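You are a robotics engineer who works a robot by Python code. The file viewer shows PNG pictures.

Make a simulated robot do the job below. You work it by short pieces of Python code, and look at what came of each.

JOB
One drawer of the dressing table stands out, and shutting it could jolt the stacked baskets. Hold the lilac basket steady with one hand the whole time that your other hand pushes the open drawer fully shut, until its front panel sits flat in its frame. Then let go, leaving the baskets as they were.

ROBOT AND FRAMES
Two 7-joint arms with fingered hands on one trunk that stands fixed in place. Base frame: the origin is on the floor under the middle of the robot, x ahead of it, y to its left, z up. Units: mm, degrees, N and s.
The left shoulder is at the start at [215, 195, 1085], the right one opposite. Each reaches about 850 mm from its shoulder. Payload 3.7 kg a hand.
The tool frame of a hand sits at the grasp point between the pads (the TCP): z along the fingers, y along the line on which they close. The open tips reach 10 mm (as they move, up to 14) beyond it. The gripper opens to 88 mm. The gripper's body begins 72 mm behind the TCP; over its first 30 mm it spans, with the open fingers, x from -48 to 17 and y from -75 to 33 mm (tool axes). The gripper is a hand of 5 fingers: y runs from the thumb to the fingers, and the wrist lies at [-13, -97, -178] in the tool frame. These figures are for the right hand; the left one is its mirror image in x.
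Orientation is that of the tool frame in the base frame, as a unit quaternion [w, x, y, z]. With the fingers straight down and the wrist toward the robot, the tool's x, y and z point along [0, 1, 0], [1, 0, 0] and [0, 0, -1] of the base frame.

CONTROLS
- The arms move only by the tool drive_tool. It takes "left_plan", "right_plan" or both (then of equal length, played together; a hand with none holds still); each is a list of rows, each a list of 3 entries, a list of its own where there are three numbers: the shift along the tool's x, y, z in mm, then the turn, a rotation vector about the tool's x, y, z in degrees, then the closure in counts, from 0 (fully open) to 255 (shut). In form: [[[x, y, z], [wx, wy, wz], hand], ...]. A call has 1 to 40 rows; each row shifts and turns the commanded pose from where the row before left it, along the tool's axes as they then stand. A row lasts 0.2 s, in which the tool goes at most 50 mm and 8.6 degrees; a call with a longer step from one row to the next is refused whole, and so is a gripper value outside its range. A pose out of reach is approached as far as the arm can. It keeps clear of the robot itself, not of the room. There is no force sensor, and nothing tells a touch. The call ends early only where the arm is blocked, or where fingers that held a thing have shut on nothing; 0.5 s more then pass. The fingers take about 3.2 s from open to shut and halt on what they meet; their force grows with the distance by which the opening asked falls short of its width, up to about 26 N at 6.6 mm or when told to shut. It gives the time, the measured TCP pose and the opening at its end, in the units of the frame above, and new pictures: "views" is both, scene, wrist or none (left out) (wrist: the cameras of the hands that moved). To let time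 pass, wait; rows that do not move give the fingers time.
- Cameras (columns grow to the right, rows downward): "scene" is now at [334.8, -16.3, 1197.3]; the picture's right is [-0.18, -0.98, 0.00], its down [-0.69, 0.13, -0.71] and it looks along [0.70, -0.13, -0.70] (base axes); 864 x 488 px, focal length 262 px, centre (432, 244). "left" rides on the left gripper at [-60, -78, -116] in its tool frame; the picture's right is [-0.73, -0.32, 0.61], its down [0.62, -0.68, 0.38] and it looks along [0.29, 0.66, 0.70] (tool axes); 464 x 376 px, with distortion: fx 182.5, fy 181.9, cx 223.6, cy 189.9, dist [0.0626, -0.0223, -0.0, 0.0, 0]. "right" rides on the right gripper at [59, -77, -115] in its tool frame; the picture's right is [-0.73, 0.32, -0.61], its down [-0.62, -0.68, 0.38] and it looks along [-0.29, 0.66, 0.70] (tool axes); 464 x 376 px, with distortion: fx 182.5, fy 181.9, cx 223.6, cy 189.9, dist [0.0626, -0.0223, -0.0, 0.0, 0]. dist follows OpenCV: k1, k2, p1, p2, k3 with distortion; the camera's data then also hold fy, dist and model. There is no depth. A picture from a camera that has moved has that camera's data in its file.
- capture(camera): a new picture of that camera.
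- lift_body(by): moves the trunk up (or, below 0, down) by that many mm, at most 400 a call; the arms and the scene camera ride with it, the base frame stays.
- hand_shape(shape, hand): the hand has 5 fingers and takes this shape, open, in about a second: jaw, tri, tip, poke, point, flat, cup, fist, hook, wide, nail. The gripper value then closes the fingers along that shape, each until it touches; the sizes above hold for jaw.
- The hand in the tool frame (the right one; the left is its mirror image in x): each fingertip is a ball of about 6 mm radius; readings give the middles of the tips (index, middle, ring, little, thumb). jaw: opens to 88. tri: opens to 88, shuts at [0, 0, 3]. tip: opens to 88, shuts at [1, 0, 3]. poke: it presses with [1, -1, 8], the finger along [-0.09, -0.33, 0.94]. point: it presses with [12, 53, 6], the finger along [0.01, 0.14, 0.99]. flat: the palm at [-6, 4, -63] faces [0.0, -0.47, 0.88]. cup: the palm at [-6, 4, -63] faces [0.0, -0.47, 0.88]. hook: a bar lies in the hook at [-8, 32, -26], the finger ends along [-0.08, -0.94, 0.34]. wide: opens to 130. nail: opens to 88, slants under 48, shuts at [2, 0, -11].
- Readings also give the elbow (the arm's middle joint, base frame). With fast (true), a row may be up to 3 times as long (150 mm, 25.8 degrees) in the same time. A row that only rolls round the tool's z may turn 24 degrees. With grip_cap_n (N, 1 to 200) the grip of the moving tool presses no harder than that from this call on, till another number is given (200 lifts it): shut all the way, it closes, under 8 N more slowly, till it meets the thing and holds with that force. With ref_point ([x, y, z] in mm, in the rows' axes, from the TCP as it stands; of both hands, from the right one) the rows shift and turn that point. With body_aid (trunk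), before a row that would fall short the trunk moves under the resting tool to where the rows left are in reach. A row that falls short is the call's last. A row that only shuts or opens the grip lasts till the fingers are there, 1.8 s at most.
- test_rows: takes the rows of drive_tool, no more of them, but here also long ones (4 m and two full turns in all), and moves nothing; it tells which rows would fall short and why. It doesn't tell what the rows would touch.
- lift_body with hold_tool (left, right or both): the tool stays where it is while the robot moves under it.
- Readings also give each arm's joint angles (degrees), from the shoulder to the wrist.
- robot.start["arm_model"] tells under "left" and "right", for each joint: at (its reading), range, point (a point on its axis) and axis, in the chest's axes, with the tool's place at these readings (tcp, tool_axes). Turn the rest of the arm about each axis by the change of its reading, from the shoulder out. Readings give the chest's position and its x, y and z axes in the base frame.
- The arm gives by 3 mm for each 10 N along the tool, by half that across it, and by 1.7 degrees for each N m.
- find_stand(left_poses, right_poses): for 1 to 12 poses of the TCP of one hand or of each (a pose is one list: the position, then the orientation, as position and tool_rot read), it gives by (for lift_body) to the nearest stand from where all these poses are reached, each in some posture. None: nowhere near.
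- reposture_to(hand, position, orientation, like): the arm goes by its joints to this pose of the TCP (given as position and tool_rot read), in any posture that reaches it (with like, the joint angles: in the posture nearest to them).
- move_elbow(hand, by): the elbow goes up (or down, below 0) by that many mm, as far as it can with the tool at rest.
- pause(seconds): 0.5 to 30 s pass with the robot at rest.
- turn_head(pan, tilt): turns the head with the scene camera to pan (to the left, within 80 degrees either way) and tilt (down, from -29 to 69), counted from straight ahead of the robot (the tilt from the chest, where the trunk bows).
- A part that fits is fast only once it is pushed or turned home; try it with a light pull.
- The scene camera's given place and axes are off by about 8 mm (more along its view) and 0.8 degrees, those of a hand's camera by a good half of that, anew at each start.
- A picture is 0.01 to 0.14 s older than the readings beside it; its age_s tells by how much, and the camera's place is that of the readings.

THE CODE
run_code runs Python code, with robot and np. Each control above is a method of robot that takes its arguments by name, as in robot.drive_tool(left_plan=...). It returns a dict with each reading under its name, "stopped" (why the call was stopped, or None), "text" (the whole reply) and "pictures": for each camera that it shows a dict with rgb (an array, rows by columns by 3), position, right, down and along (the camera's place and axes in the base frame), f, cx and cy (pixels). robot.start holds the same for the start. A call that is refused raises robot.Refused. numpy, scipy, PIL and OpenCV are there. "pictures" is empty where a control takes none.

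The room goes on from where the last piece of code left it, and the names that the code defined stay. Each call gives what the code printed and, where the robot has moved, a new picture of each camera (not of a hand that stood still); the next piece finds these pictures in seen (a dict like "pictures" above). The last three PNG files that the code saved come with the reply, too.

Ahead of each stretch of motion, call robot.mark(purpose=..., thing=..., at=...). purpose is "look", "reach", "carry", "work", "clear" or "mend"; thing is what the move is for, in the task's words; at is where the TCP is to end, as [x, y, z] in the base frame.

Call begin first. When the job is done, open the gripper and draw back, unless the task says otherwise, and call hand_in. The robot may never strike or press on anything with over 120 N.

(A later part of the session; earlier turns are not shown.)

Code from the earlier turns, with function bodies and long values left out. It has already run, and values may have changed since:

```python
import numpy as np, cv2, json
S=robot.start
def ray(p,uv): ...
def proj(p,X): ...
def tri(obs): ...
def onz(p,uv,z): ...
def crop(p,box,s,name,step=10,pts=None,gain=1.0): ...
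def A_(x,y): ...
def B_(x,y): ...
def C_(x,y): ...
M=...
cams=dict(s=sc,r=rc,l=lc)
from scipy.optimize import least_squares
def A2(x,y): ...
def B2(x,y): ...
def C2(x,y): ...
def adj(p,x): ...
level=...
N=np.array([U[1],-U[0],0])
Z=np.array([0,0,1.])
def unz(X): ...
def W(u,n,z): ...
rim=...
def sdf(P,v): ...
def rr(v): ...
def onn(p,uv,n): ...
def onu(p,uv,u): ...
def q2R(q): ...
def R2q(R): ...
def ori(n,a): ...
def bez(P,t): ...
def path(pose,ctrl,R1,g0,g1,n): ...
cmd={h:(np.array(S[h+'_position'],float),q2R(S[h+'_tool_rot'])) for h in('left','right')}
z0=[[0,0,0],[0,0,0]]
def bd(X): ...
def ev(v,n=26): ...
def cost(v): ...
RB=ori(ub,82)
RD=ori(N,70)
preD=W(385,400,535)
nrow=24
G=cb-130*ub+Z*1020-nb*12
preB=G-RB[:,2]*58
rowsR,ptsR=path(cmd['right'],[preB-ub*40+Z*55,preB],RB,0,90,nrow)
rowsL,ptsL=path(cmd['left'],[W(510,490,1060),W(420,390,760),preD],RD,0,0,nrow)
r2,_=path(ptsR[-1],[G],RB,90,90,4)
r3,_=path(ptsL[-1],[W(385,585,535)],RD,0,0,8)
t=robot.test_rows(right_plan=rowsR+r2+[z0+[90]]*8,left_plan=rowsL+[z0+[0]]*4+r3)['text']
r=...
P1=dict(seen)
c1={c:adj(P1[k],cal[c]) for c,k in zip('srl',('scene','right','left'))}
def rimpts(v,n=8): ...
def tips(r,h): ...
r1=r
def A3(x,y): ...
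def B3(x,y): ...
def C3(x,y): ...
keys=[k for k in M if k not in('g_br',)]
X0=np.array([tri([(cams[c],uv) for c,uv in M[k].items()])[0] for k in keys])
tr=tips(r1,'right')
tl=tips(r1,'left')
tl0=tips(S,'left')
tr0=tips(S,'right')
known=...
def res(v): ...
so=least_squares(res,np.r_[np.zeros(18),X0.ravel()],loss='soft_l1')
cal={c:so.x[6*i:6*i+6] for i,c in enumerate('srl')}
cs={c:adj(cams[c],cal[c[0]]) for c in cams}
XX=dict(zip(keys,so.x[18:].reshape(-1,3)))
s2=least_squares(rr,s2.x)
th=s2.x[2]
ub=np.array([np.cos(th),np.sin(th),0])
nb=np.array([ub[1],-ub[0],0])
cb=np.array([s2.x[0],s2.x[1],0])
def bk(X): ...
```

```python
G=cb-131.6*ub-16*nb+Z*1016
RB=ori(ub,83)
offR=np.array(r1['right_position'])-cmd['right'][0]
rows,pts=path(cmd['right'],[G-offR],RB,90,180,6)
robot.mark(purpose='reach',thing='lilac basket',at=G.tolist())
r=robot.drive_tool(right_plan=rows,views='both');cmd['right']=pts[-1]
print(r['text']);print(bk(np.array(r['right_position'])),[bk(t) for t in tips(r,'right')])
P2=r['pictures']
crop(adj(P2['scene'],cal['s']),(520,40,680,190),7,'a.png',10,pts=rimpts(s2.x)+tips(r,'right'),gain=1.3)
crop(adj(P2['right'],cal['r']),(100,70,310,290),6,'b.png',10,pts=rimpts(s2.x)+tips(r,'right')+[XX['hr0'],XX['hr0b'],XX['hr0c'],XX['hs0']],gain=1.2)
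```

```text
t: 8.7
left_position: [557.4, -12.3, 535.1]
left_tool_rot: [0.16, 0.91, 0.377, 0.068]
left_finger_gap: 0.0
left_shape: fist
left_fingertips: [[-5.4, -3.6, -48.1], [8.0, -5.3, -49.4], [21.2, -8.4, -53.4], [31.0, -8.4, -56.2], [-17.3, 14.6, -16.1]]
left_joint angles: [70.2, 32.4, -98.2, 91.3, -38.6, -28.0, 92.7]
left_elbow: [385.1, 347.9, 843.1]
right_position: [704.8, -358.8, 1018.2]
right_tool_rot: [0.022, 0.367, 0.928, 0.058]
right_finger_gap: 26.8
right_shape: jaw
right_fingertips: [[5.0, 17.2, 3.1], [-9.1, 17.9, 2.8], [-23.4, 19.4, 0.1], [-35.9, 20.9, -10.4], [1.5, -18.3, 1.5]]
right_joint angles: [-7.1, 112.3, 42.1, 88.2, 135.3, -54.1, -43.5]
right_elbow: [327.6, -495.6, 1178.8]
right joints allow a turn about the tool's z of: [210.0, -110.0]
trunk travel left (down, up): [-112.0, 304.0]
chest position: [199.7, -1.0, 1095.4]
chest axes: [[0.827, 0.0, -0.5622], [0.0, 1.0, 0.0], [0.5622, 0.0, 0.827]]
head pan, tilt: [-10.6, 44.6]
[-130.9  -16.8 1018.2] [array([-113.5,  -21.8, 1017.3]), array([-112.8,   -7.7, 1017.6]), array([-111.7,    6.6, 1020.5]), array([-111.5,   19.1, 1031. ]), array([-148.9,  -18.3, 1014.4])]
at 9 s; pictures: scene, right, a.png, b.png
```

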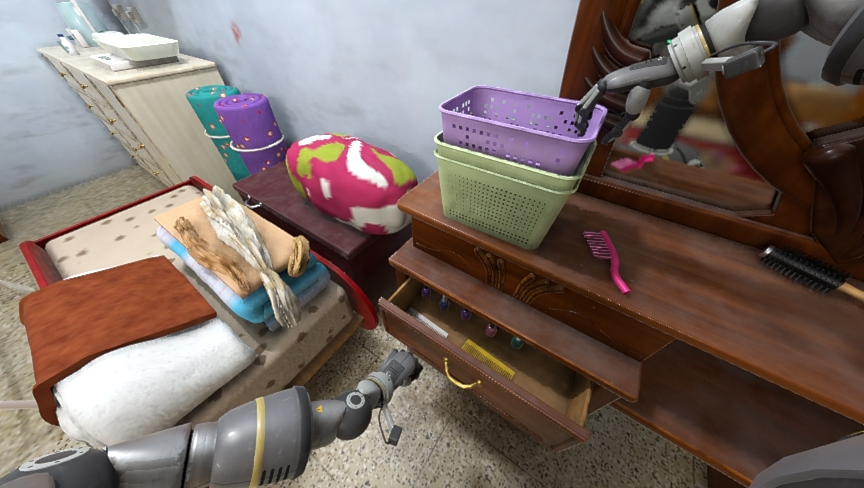

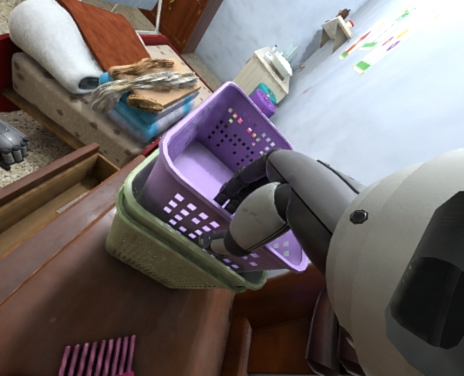

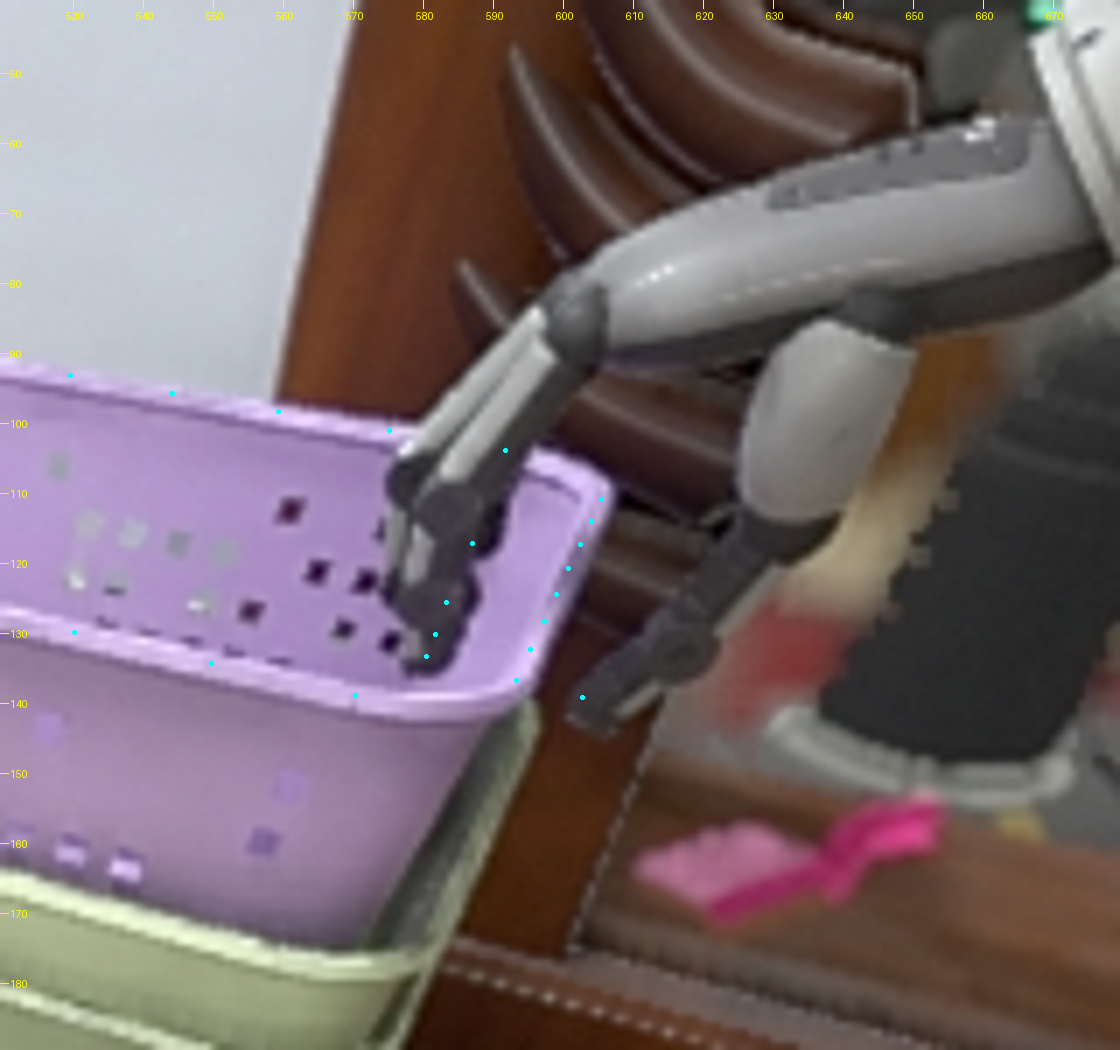

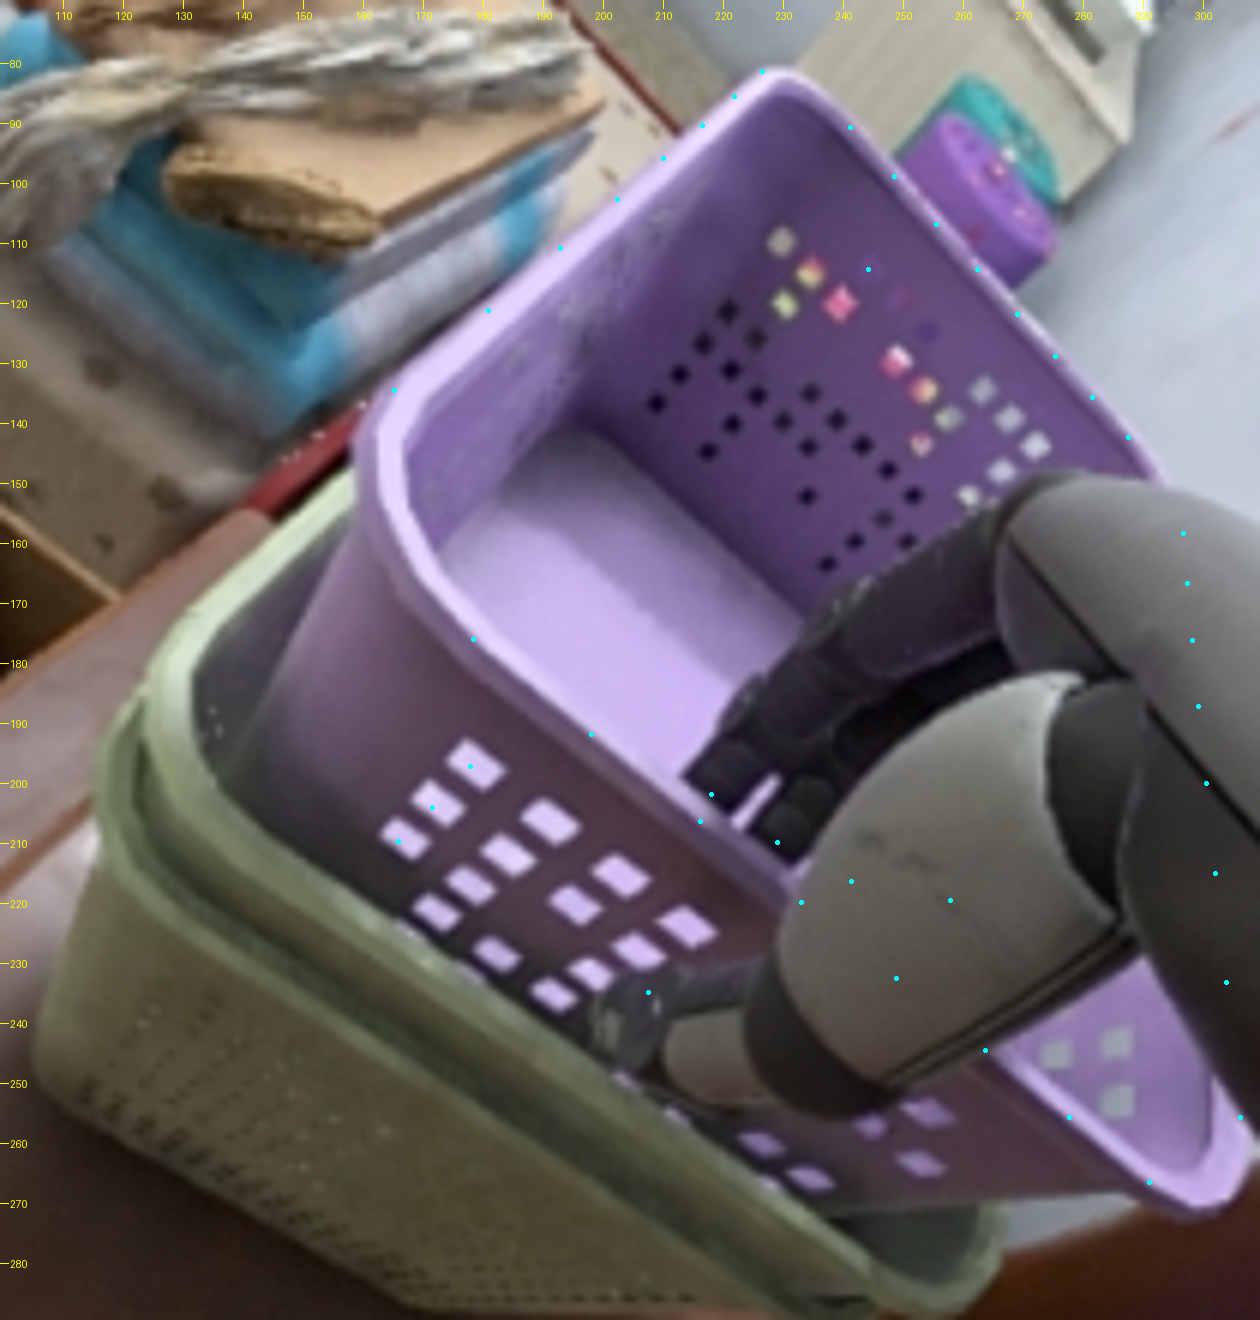

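```python
tgt=cmd['right'][0]-1.0*ub-2*Z
rows,pts=path(cmd['right'],[tgt],RB,180,210,2)
rows+=[z0+[255]]+[z0+[255]]*2
robot.mark(purpose='work',thing='hold the lilac basket steady',at=G.tolist())
r=robot.drive_tool(right_plan=rows,grip_cap_n=7,views='both');cmd['right']=pts[-1]
print(r['text']);print(bk(np.array(r['right_position'])),[bk(t) for t in tips(r,'right')])
P3=r['pictures']
crop(adj(P3['scene'],cal['s']),(420,60,660,260),5,'a.png',10,pts=rimpts(s2.x)+tips(r,'right')+[XX[k] for k in('h0','h2','h14','hb0','hb14')],gain=1.3)
crop(adj(P3['right'],cal['r']),(100,70,310,290),6,'b.png',10,pts=rimpts(s2.x)+tips(r,'right')+[XX['hr0'],XX['hr0b'],XX['hr0c'],XX['hs0']],gain=1.2)
```

```text
t: 11.3
left_position: [557.3, -12.4, 535.0]
left_tool_rot: [0.16, 0.91, 0.377, 0.068]
left_finger_gap: 0.0
left_shape: fist
left_fingertips: [[-5.4, -3.6, -48.1], [8.0, -5.3, -49.4], [21.2, -8.4, -53.4], [31.0, -8.4, -56.2], [-17.3, 14.6, -16.1]]
left_joint angles: [70.2, 32.4, -98.2, 91.3, -38.6, -28.0, 92.7]
left_elbow: [385.1, 347.9, 843.1]
right_position: [702.2, -359.3, 1014.2]
right_tool_rot: [0.021, 0.365, 0.929, 0.057]
right_finger_gap: 1.8
right_shape: jaw
right_fingertips: [[5.2, 4.2, 3.3], [-8.5, 3.8, 2.9], [-23.5, 7.5, -0.7], [-36.0, 2.0, -9.9], [-0.2, -7.9, 1.5]]
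right_joint angles: [-7.2, 112.0, 42.0, 88.5, 135.1, -53.9, -43.8]
right_elbow: [327.9, -494.8, 1178.4]
right joints allow a turn about the tool's z of: [210.0, -110.0]
trunk travel left (down, up): [-112.0, 304.0]
chest position: [199.9, -1.0, 1095.3]
chest axes: [[0.8269, 0.0, -0.5623], [0.0, 1.0, 0.0], [0.5623, 0.0, 0.8269]]
head pan, tilt: [-10.6, 44.6]
[-133.1  -18.4 1014.2] [array([-128.5,  -23.6, 1011.4]), array([-128.9,   -9.9, 1011.8]), array([-125.6,    5.1, 1015.7]), array([-132.2,   17.7, 1024.2]), array([-140.7,  -18.2, 1011.8])]
at 11 s; pictures: scene, right, a.png, b.png
```

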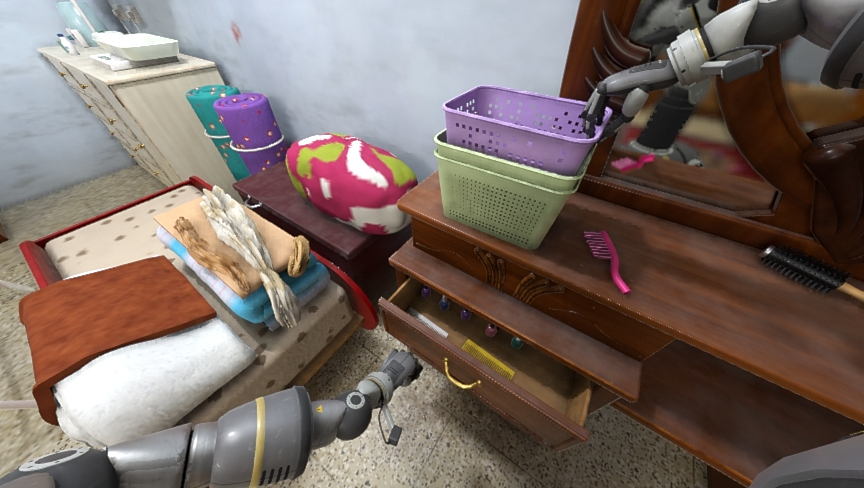

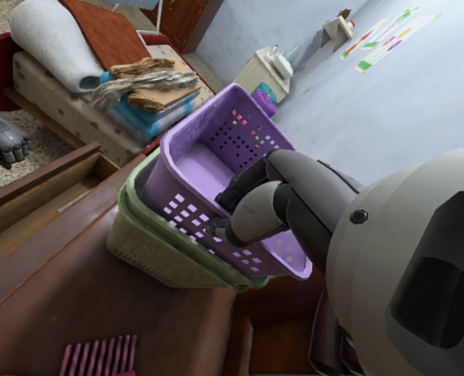

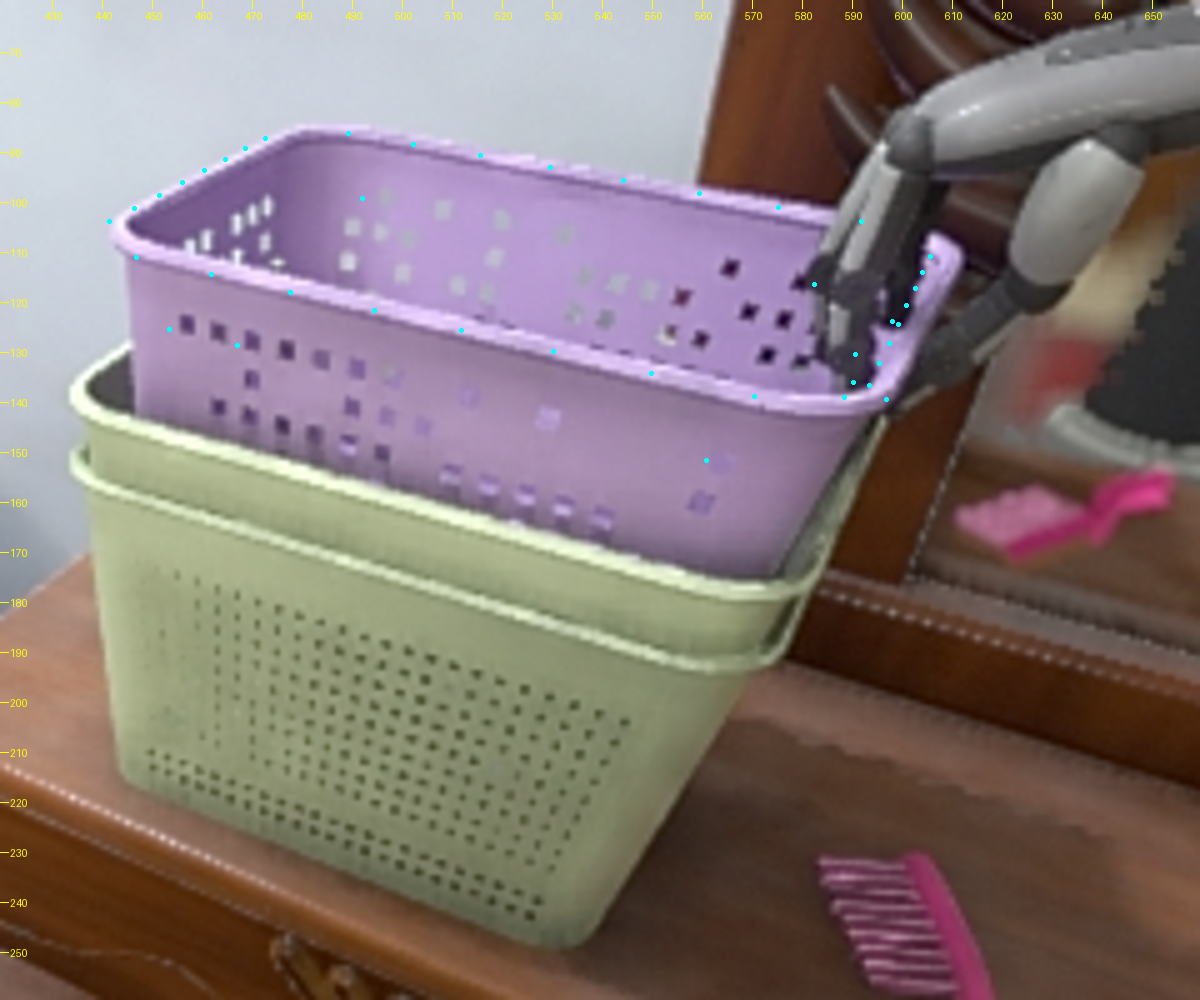

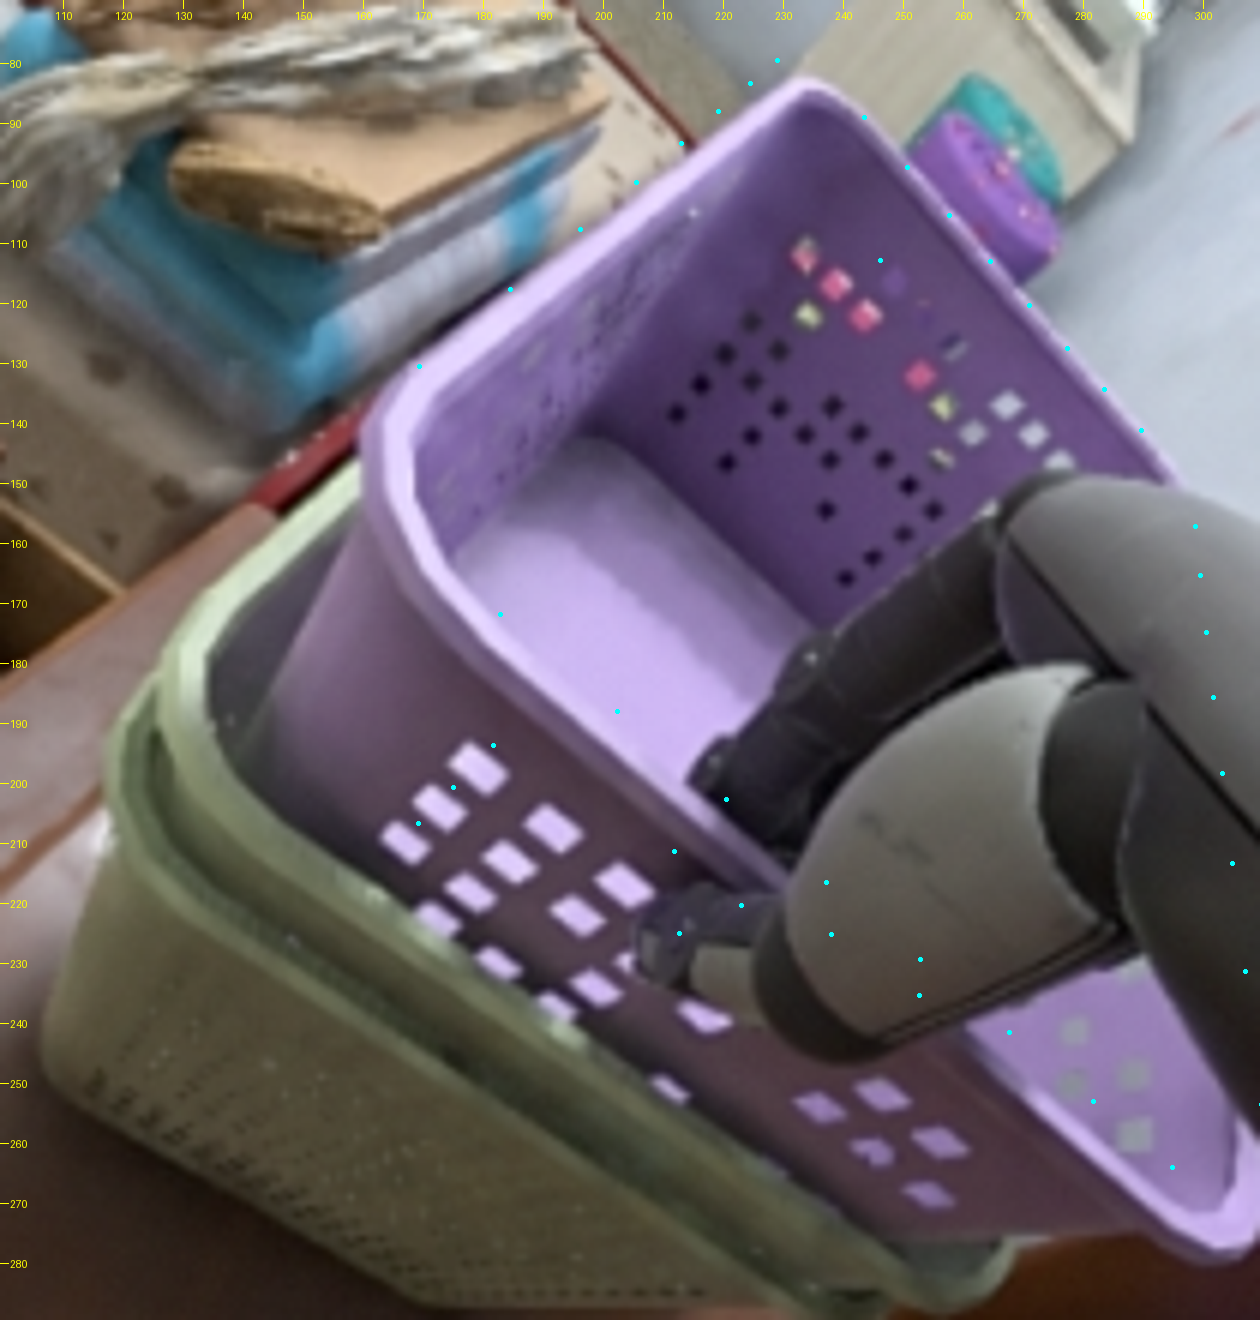

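```python
r3=r
l1=cs['l1'];pL=np.array(r1['left_position']);RLm=q2R(r1['left_tool_rot'])
for nm,uv in(('PIP',C3(422,752)),('MCP',C3(235,635)),('PIPout',C3(415,720)),('MCPout',C3(245,600))):
    o,d=ray(l1,uv);o=RLm.T@(o-pL);d=RLm.T@d
    print(nm,[((o+d*(x-o[0])/d[0]).round(1),((RD@(o+d*(x-o[0])/d[0]))@N).round(1)) for x in(-14,-8)])
print('cab bottom left',unz(onz(l1,C3(738,1226),0)),unz(onz(l1,C3(1455,862),0)));X,e=tri([(l1,C3(738,1226)),(cs['s'],A_(187,597))]);print(unz(X),e)
print('lower drawers left edge',[unz(onu(l1,C3(*q),546)) for q in((556,1036),(575,1062),(703,1142),(497,1020))])
print('lower handle',unz(onu(l1,C3(900,752),288)))
print('cab left edge',[unz(onn(l1,C3(450,1060),n)) for n in (590,600,610)],[unz(onn(cs['s'],A_(135,240),n)) for n in (590,600,610)],[unz(onn(cs['r'],B_(333,290),n)) for n in (590,600,610)])
print('cab right edge',[unz(onn(cs['s'],A_(1200,865),n)) for n in (590,600,610)])
rows,pts=path(cmd['left'],[W(385,410,487),W(385,410,487),W(385,440,487),W(385,600,487)],RD,0,0,16)
print([unz(p).tolist() for p,R in pts])
print(robot.test_rows(left_plan=rows)['text'])
```

```text
PIP [(array([-14. ,  15.8, -32. ]), np.float64(3.9)), (array([ -8. ,  27.5, -21.4]), np.float64(18.5))]
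MCP [(array([-14. ,  18.4, -70.8]), np.float64(-6.9)), (array([ -8. ,  30.5, -65.2]), np.float64(6.4))]
PIPout [(array([-14. ,  26. , -30.1]), np.float64(14.2)), (array([ -8. ,  39.1, -19.3]), np.float64(30.1))]
MCPout [(array([-14. ,  31.1, -67.6]), np.float64(6.1)), (array([ -8. ,  44.9, -61.6]), np.float64(21.1))]
cab bottom left [593.3 598.9   0. ] [ 80.7 592.    0. ]
[588.8 591.3  13.6] [array([-0.3,  0.5]), array([0.4, 0.1])]
lower drawers left edge [array([546. , 604.6, 279. ]), array([546. , 593. , 263.2]), array([546. , 599.1, 115.6]), array([546. , 584.9, 337.8])]
lower handle [288.  551.8 359.9]
cab left edge [array([593.4, 590. , 329.4]), array([602.4, 600. , 319.9]), array([611.3, 610. , 310.4])] [array([590.7, 590. , 544. ]), array([601.1, 600. , 525.6]), array([611.5, 610. , 507.1])] [array([582.4, 590. , 544.1]), array([615. , 600. , 498.8]), array([647.6, 610. , 453.4])]
cab right edge [array([-17.5, 590. , 544.4]), array([-24.3, 600. , 526. ]), array([-31. , 610. , 507.6])]
[[385.0, 400.4, 533.2], [385.0, 401.4, 528.1], [385.0, 403.0, 520.8], [385.0, 405.1, 512.5], [385.0, 407.8, 504.6], [385.0, 411.9, 498.0], [385.0, 418.4, 493.1], [385.0, 428.7, 490.0], [385.0, 444.3, 488.3], [385.0, 465.6, 487.4], [385.0, 492.1, 487.1], [385.0, 521.8, 487.0], [385.0, 551.4, 487.0], [385.0, 576.7, 487.0], [385.0, 593.9, 487.0], [385.0, 600.0, 487.0]]
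every row is in reach
left fingertips at the last pose, as now bent (base frame): [[678.0, -143.0, 530.0], [686.0, -133.0, 531.0], [692.0, -121.0, 533.0], [699.0, -113.0, 537.0], [690.0, -172.0, 507.0]]
at 11 s; pictures: scene
```

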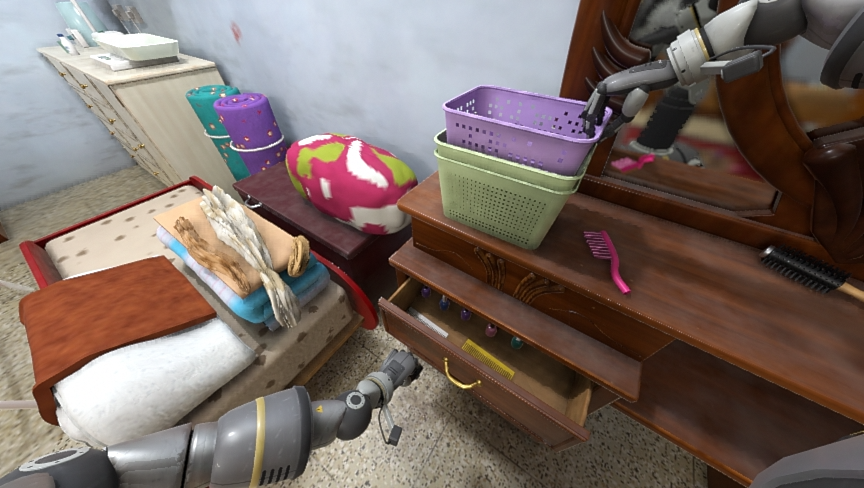

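```python
def rows_to(pose,plist,g):
    p,R=pose;rows=[]
    for q in plist: rows.append([(R.T@(q-p)).tolist(),[0,0,0],g]);p=q
    return rows,(p,R)
nz=[(402,531),(408,520),(417,506),(428,495),(437,490),(443,489),(448,489),(453,489),(459,489),(467,489)]+[(n,489) for n in(477,488,499,510,521,531,540,547,552,555)]
rows,end=rows_to(cmd['left'],[W(384,n,z) for n,z in nz],0)
robot.mark(purpose='work',thing='push the open drawer shut',at=end[0].tolist())
r=robot.drive_tool(left_plan=rows,views='both');cmd['left']=end
print(r['text']);print(unz(np.array(r['left_position'])),bk(np.array(r['right_position'])))
P4=r['pictures'];r4=r
s4=adj(P4['scene'],cal['s']);l4=adj(P4['left'],cal['l'])
hp=[XX[k]+N*d for k in('handle_l','handle_r') for d in(100,110,120)]
crop(s4,(370,230,670,470),5,'a.png',20,pts=hp,gain=1.4)
crop(l4,(100,0,464,320),4,'c.png',20,pts=hp,gain=1.6)
```

```text
t: 15.6
left_position: [663.2, -122.6, 488.9]
left_tool_rot: [0.161, 0.91, 0.377, 0.068]
left_finger_gap: 0.0
left_shape: fist
left_fingertips: [[-5.4, -3.6, -48.1], [8.7, -5.4, -47.8], [21.2, -8.4, -53.4], [31.0, -8.4, -56.2], [-16.3, 14.8, -15.9]]
left_joint angles: [69.6, 2.4, -85.9, 45.1, -54.5, -8.8, 105.2]
left_elbow: [408.6, 178.5, 815.0]
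right_position: [702.1, -359.3, 1014.1]
right_tool_rot: [0.02, 0.365, 0.929, 0.057]
right_finger_gap: 1.9
right_shape: jaw
right_fingertips: [[5.2, 4.2, 3.3], [-8.5, 3.8, 2.9], [-23.5, 7.5, -0.7], [-35.3, 2.2, -10.3], [0.7, -7.6, 2.0]]
right_joint angles: [-7.5, 112.1, 42.0, 88.4, 135.3, -53.9, -43.9]
right_elbow: [329.7, -491.9, 1177.5]
left joints allow a turn about the tool's z of: [40.0, -90.0]
trunk travel left (down, up): [-112.0, 304.0]
chest position: [199.3, -1.0, 1095.9]
chest axes: [[0.828, 0.0, -0.5607], [0.0, 1.0, 0.0], [0.5607, 0.0, 0.828]]
head pan, tilt: [-10.6, 44.6]
[383.1 555.1 488.9] [-133.2  -18.4 1014.1]
at 16 s; pictures: scene, left, a.png, c.png
```

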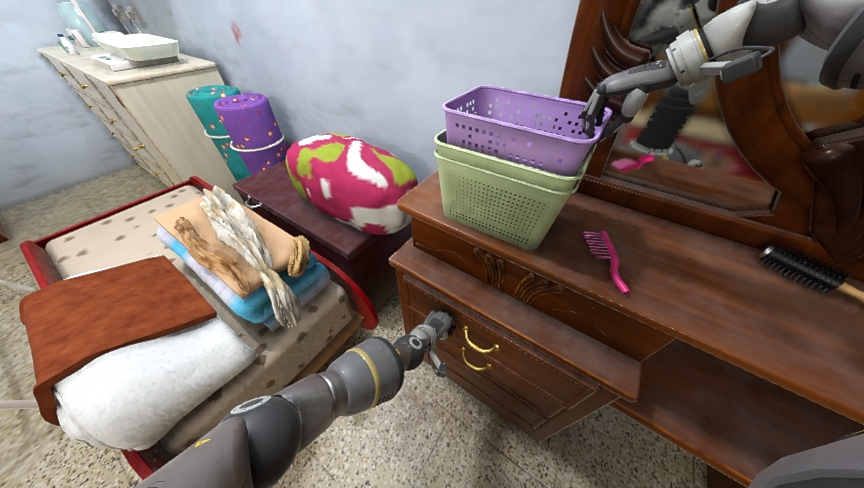

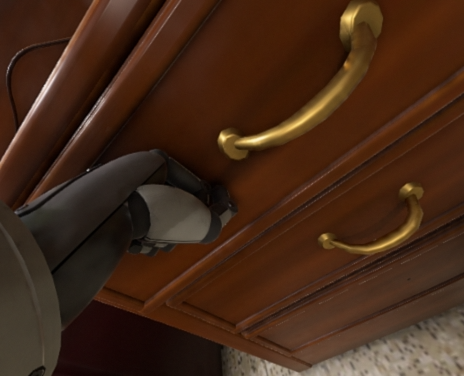

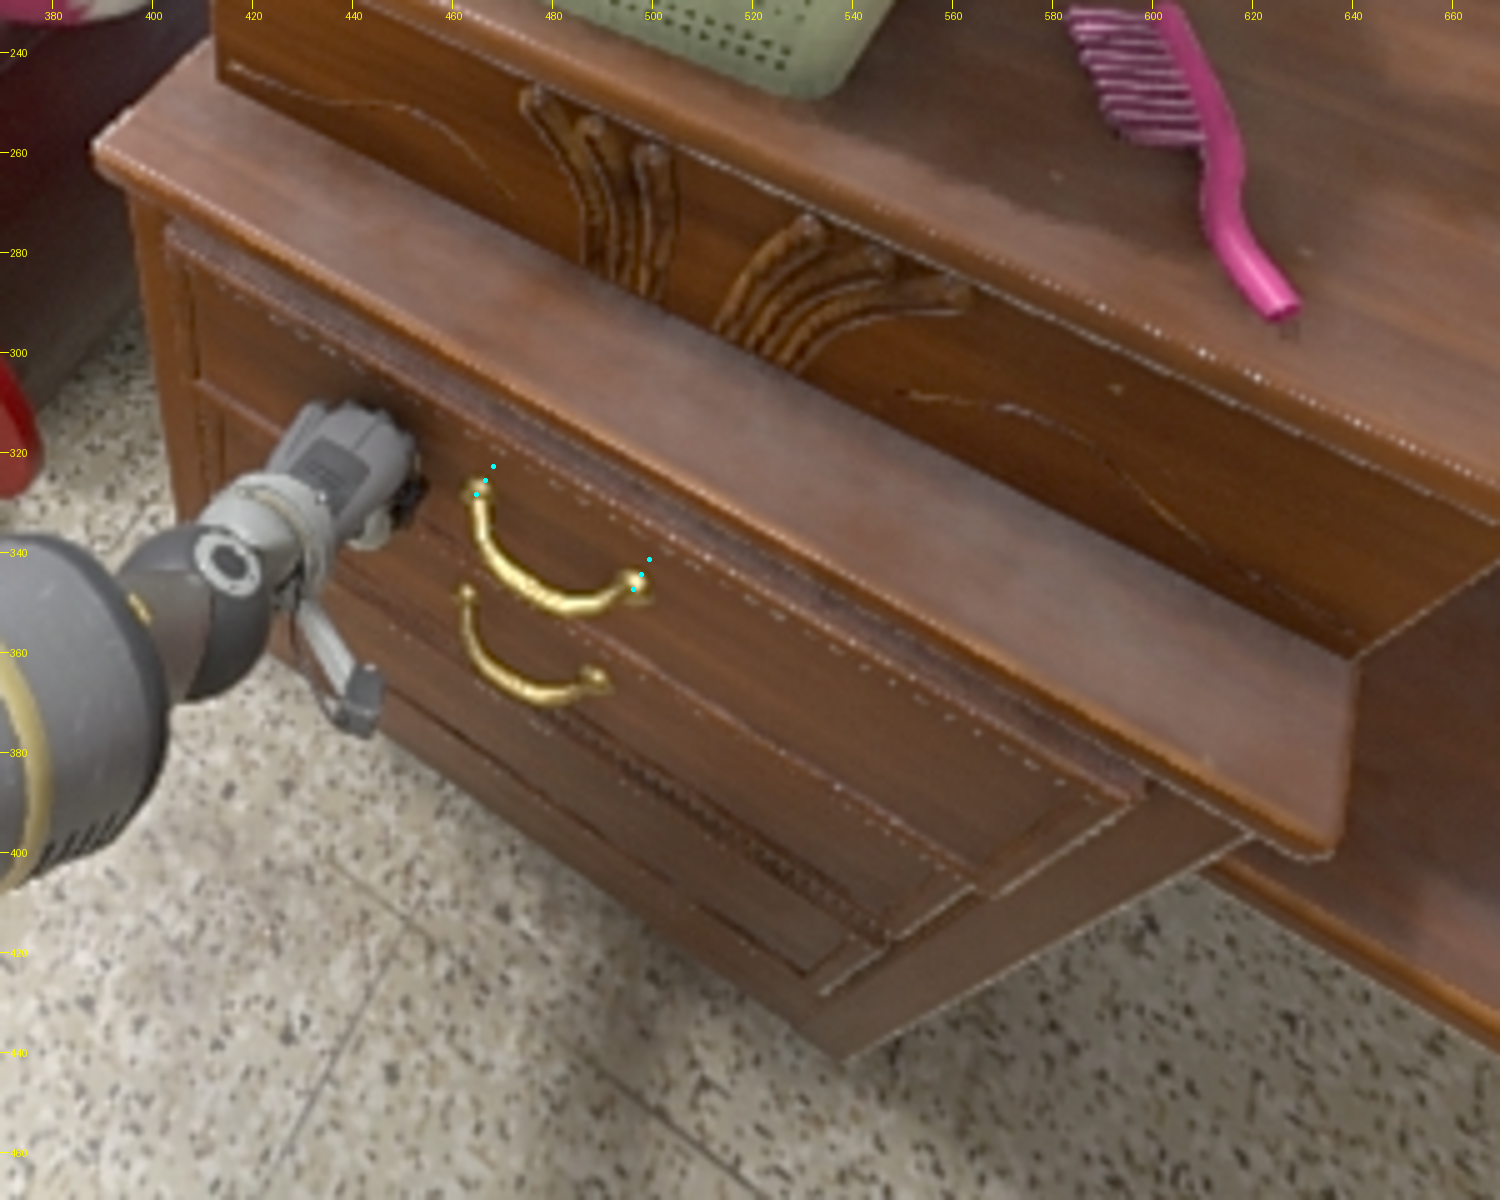

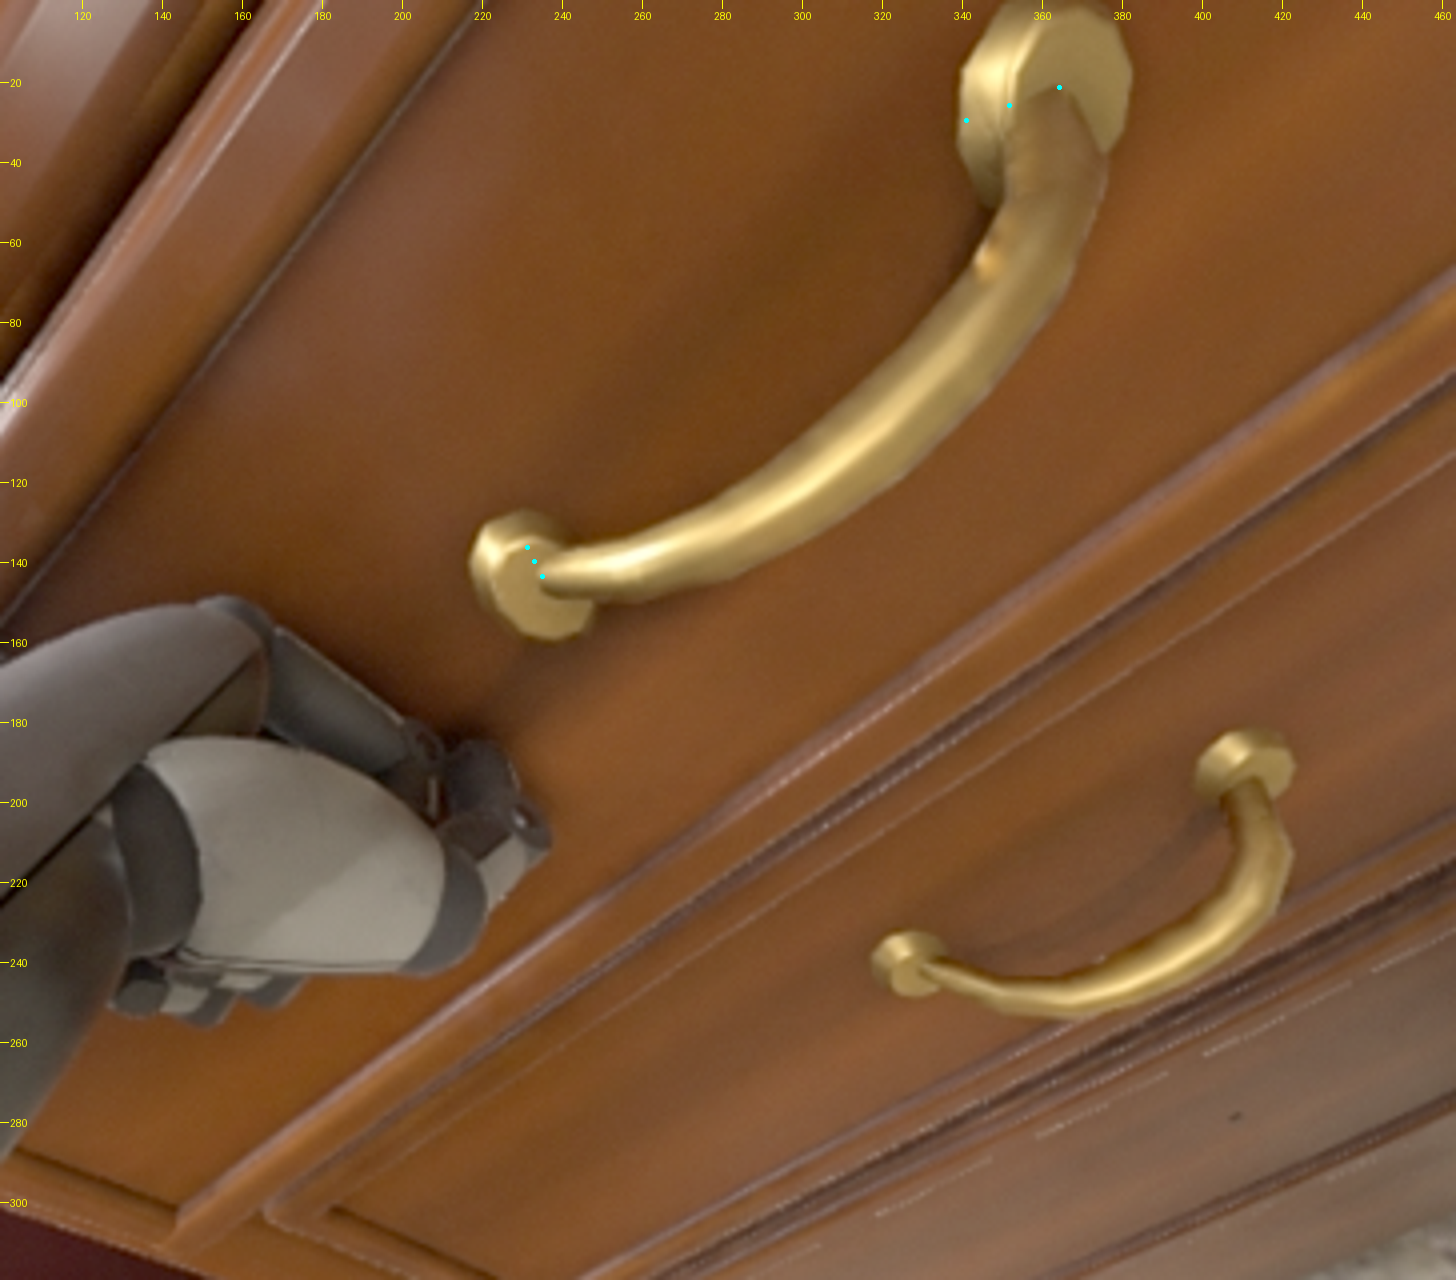

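```python
for nm,a,b in(('up l',A_(479,490),C3(540,588)),('up r',A_(635,583),C3(1068,88)),('low l',A_(466,595),C3(915,968)),('low r',A_(595,681),C3(1252,775))):
    X,e=tri([(s4,a),(l4,b)]);print(nm,unz(X),e,unz(onu(l4,b,334.4 if nm[-1]=='l' else 240.9)))
```

```text
up l [335.7 574.9 525.2] [array([-0.3, -0.2]), array([ 0.9, -0.7])] [334.4 554.2 532.2]
up r [240.4 572.9 527.1] [array([0.3, 0.8]), array([-4.5,  1.8])] [240.9 568.8 527.5]
low l [336.4 596.5 344.1] [array([-0., -0.]), array([ 0.1, -0. ])] [334.4 572.5 379.2]
low r [241.7 590.9 351.7] [array([0. , 0.2]), array([-0.8, -0.2])] [240.9 591.3 350.3]
at 16 s; pictures: none, as the robot has not moved
```

```python
rows,end=rows_to(cmd['left'],[W(384,n,489) for n in(558,562,566,570,573,575.5,578)],0)
robot.mark(purpose='work',thing='push the open drawer shut',at=end[0].tolist())
r=robot.drive_tool(left_plan=rows,views='both');cmd['left']=end
print(r['text']);print(unz(np.array(r['left_position'])),bk(np.array(r['right_position'])))
P5=r['pictures'];r5=r
s5=adj(P5['scene'],cal['s']);l5=adj(P5['left'],cal['l'])
hp=[XX[k]+N*d for k in('handle_l','handle_r') for d in(110,120,130)]
crop(s5,(370,230,670,470),5,'a.png',20,pts=hp,gain=1.4)
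crop(l5,(100,0,464,376),4,'c.png',20,pts=hp,gain=1.6)
```

```text
t: 17.5
left_position: [679.2, -136.7, 488.8]
left_tool_rot: [0.164, 0.909, 0.377, 0.069]
left_finger_gap: 0.0
left_shape: fist
left_fingertips: [[-5.4, -3.6, -48.1], [7.9, -5.9, -48.3], [21.2, -8.4, -53.4], [31.0, -8.4, -56.2], [-16.0, 13.4, -15.7]]
left_joint angles: [65.4, -4.0, -68.0, 36.1, -70.8, -0.7, 104.2]
left_elbow: [394.4, 145.1, 809.6]
right_position: [701.8, -358.8, 1014.3]
right_tool_rot: [0.02, 0.365, 0.929, 0.057]
right_finger_gap: 1.9
right_shape: jaw
right_fingertips: [[5.2, 4.2, 3.3], [-8.5, 3.8, 2.9], [-23.5, 7.5, -0.7], [-35.9, 2.1, -10.2], [0.7, -7.6, 2.0]]
right_joint angles: [-7.5, 112.1, 42.0, 88.4, 135.3, -53.9, -43.9]
right_elbow: [329.7, -491.9, 1177.5]
left joints allow a turn about the tool's z of: [20.0, -70.0]
trunk travel left (down, up): [-112.0, 304.0]
chest position: [199.0, -0.5, 1096.0]
chest axes: [[0.8282, -0.0003, -0.5605], [0.0, 1.0, -0.0005], [0.5605, 0.0004, 0.8282]]
head pan, tilt: [-10.6, 44.6]
[384.5 576.4 488.8] [-133.   -19.  1014.3]
at 17 s; pictures: scene, left, a.png, c.png
```

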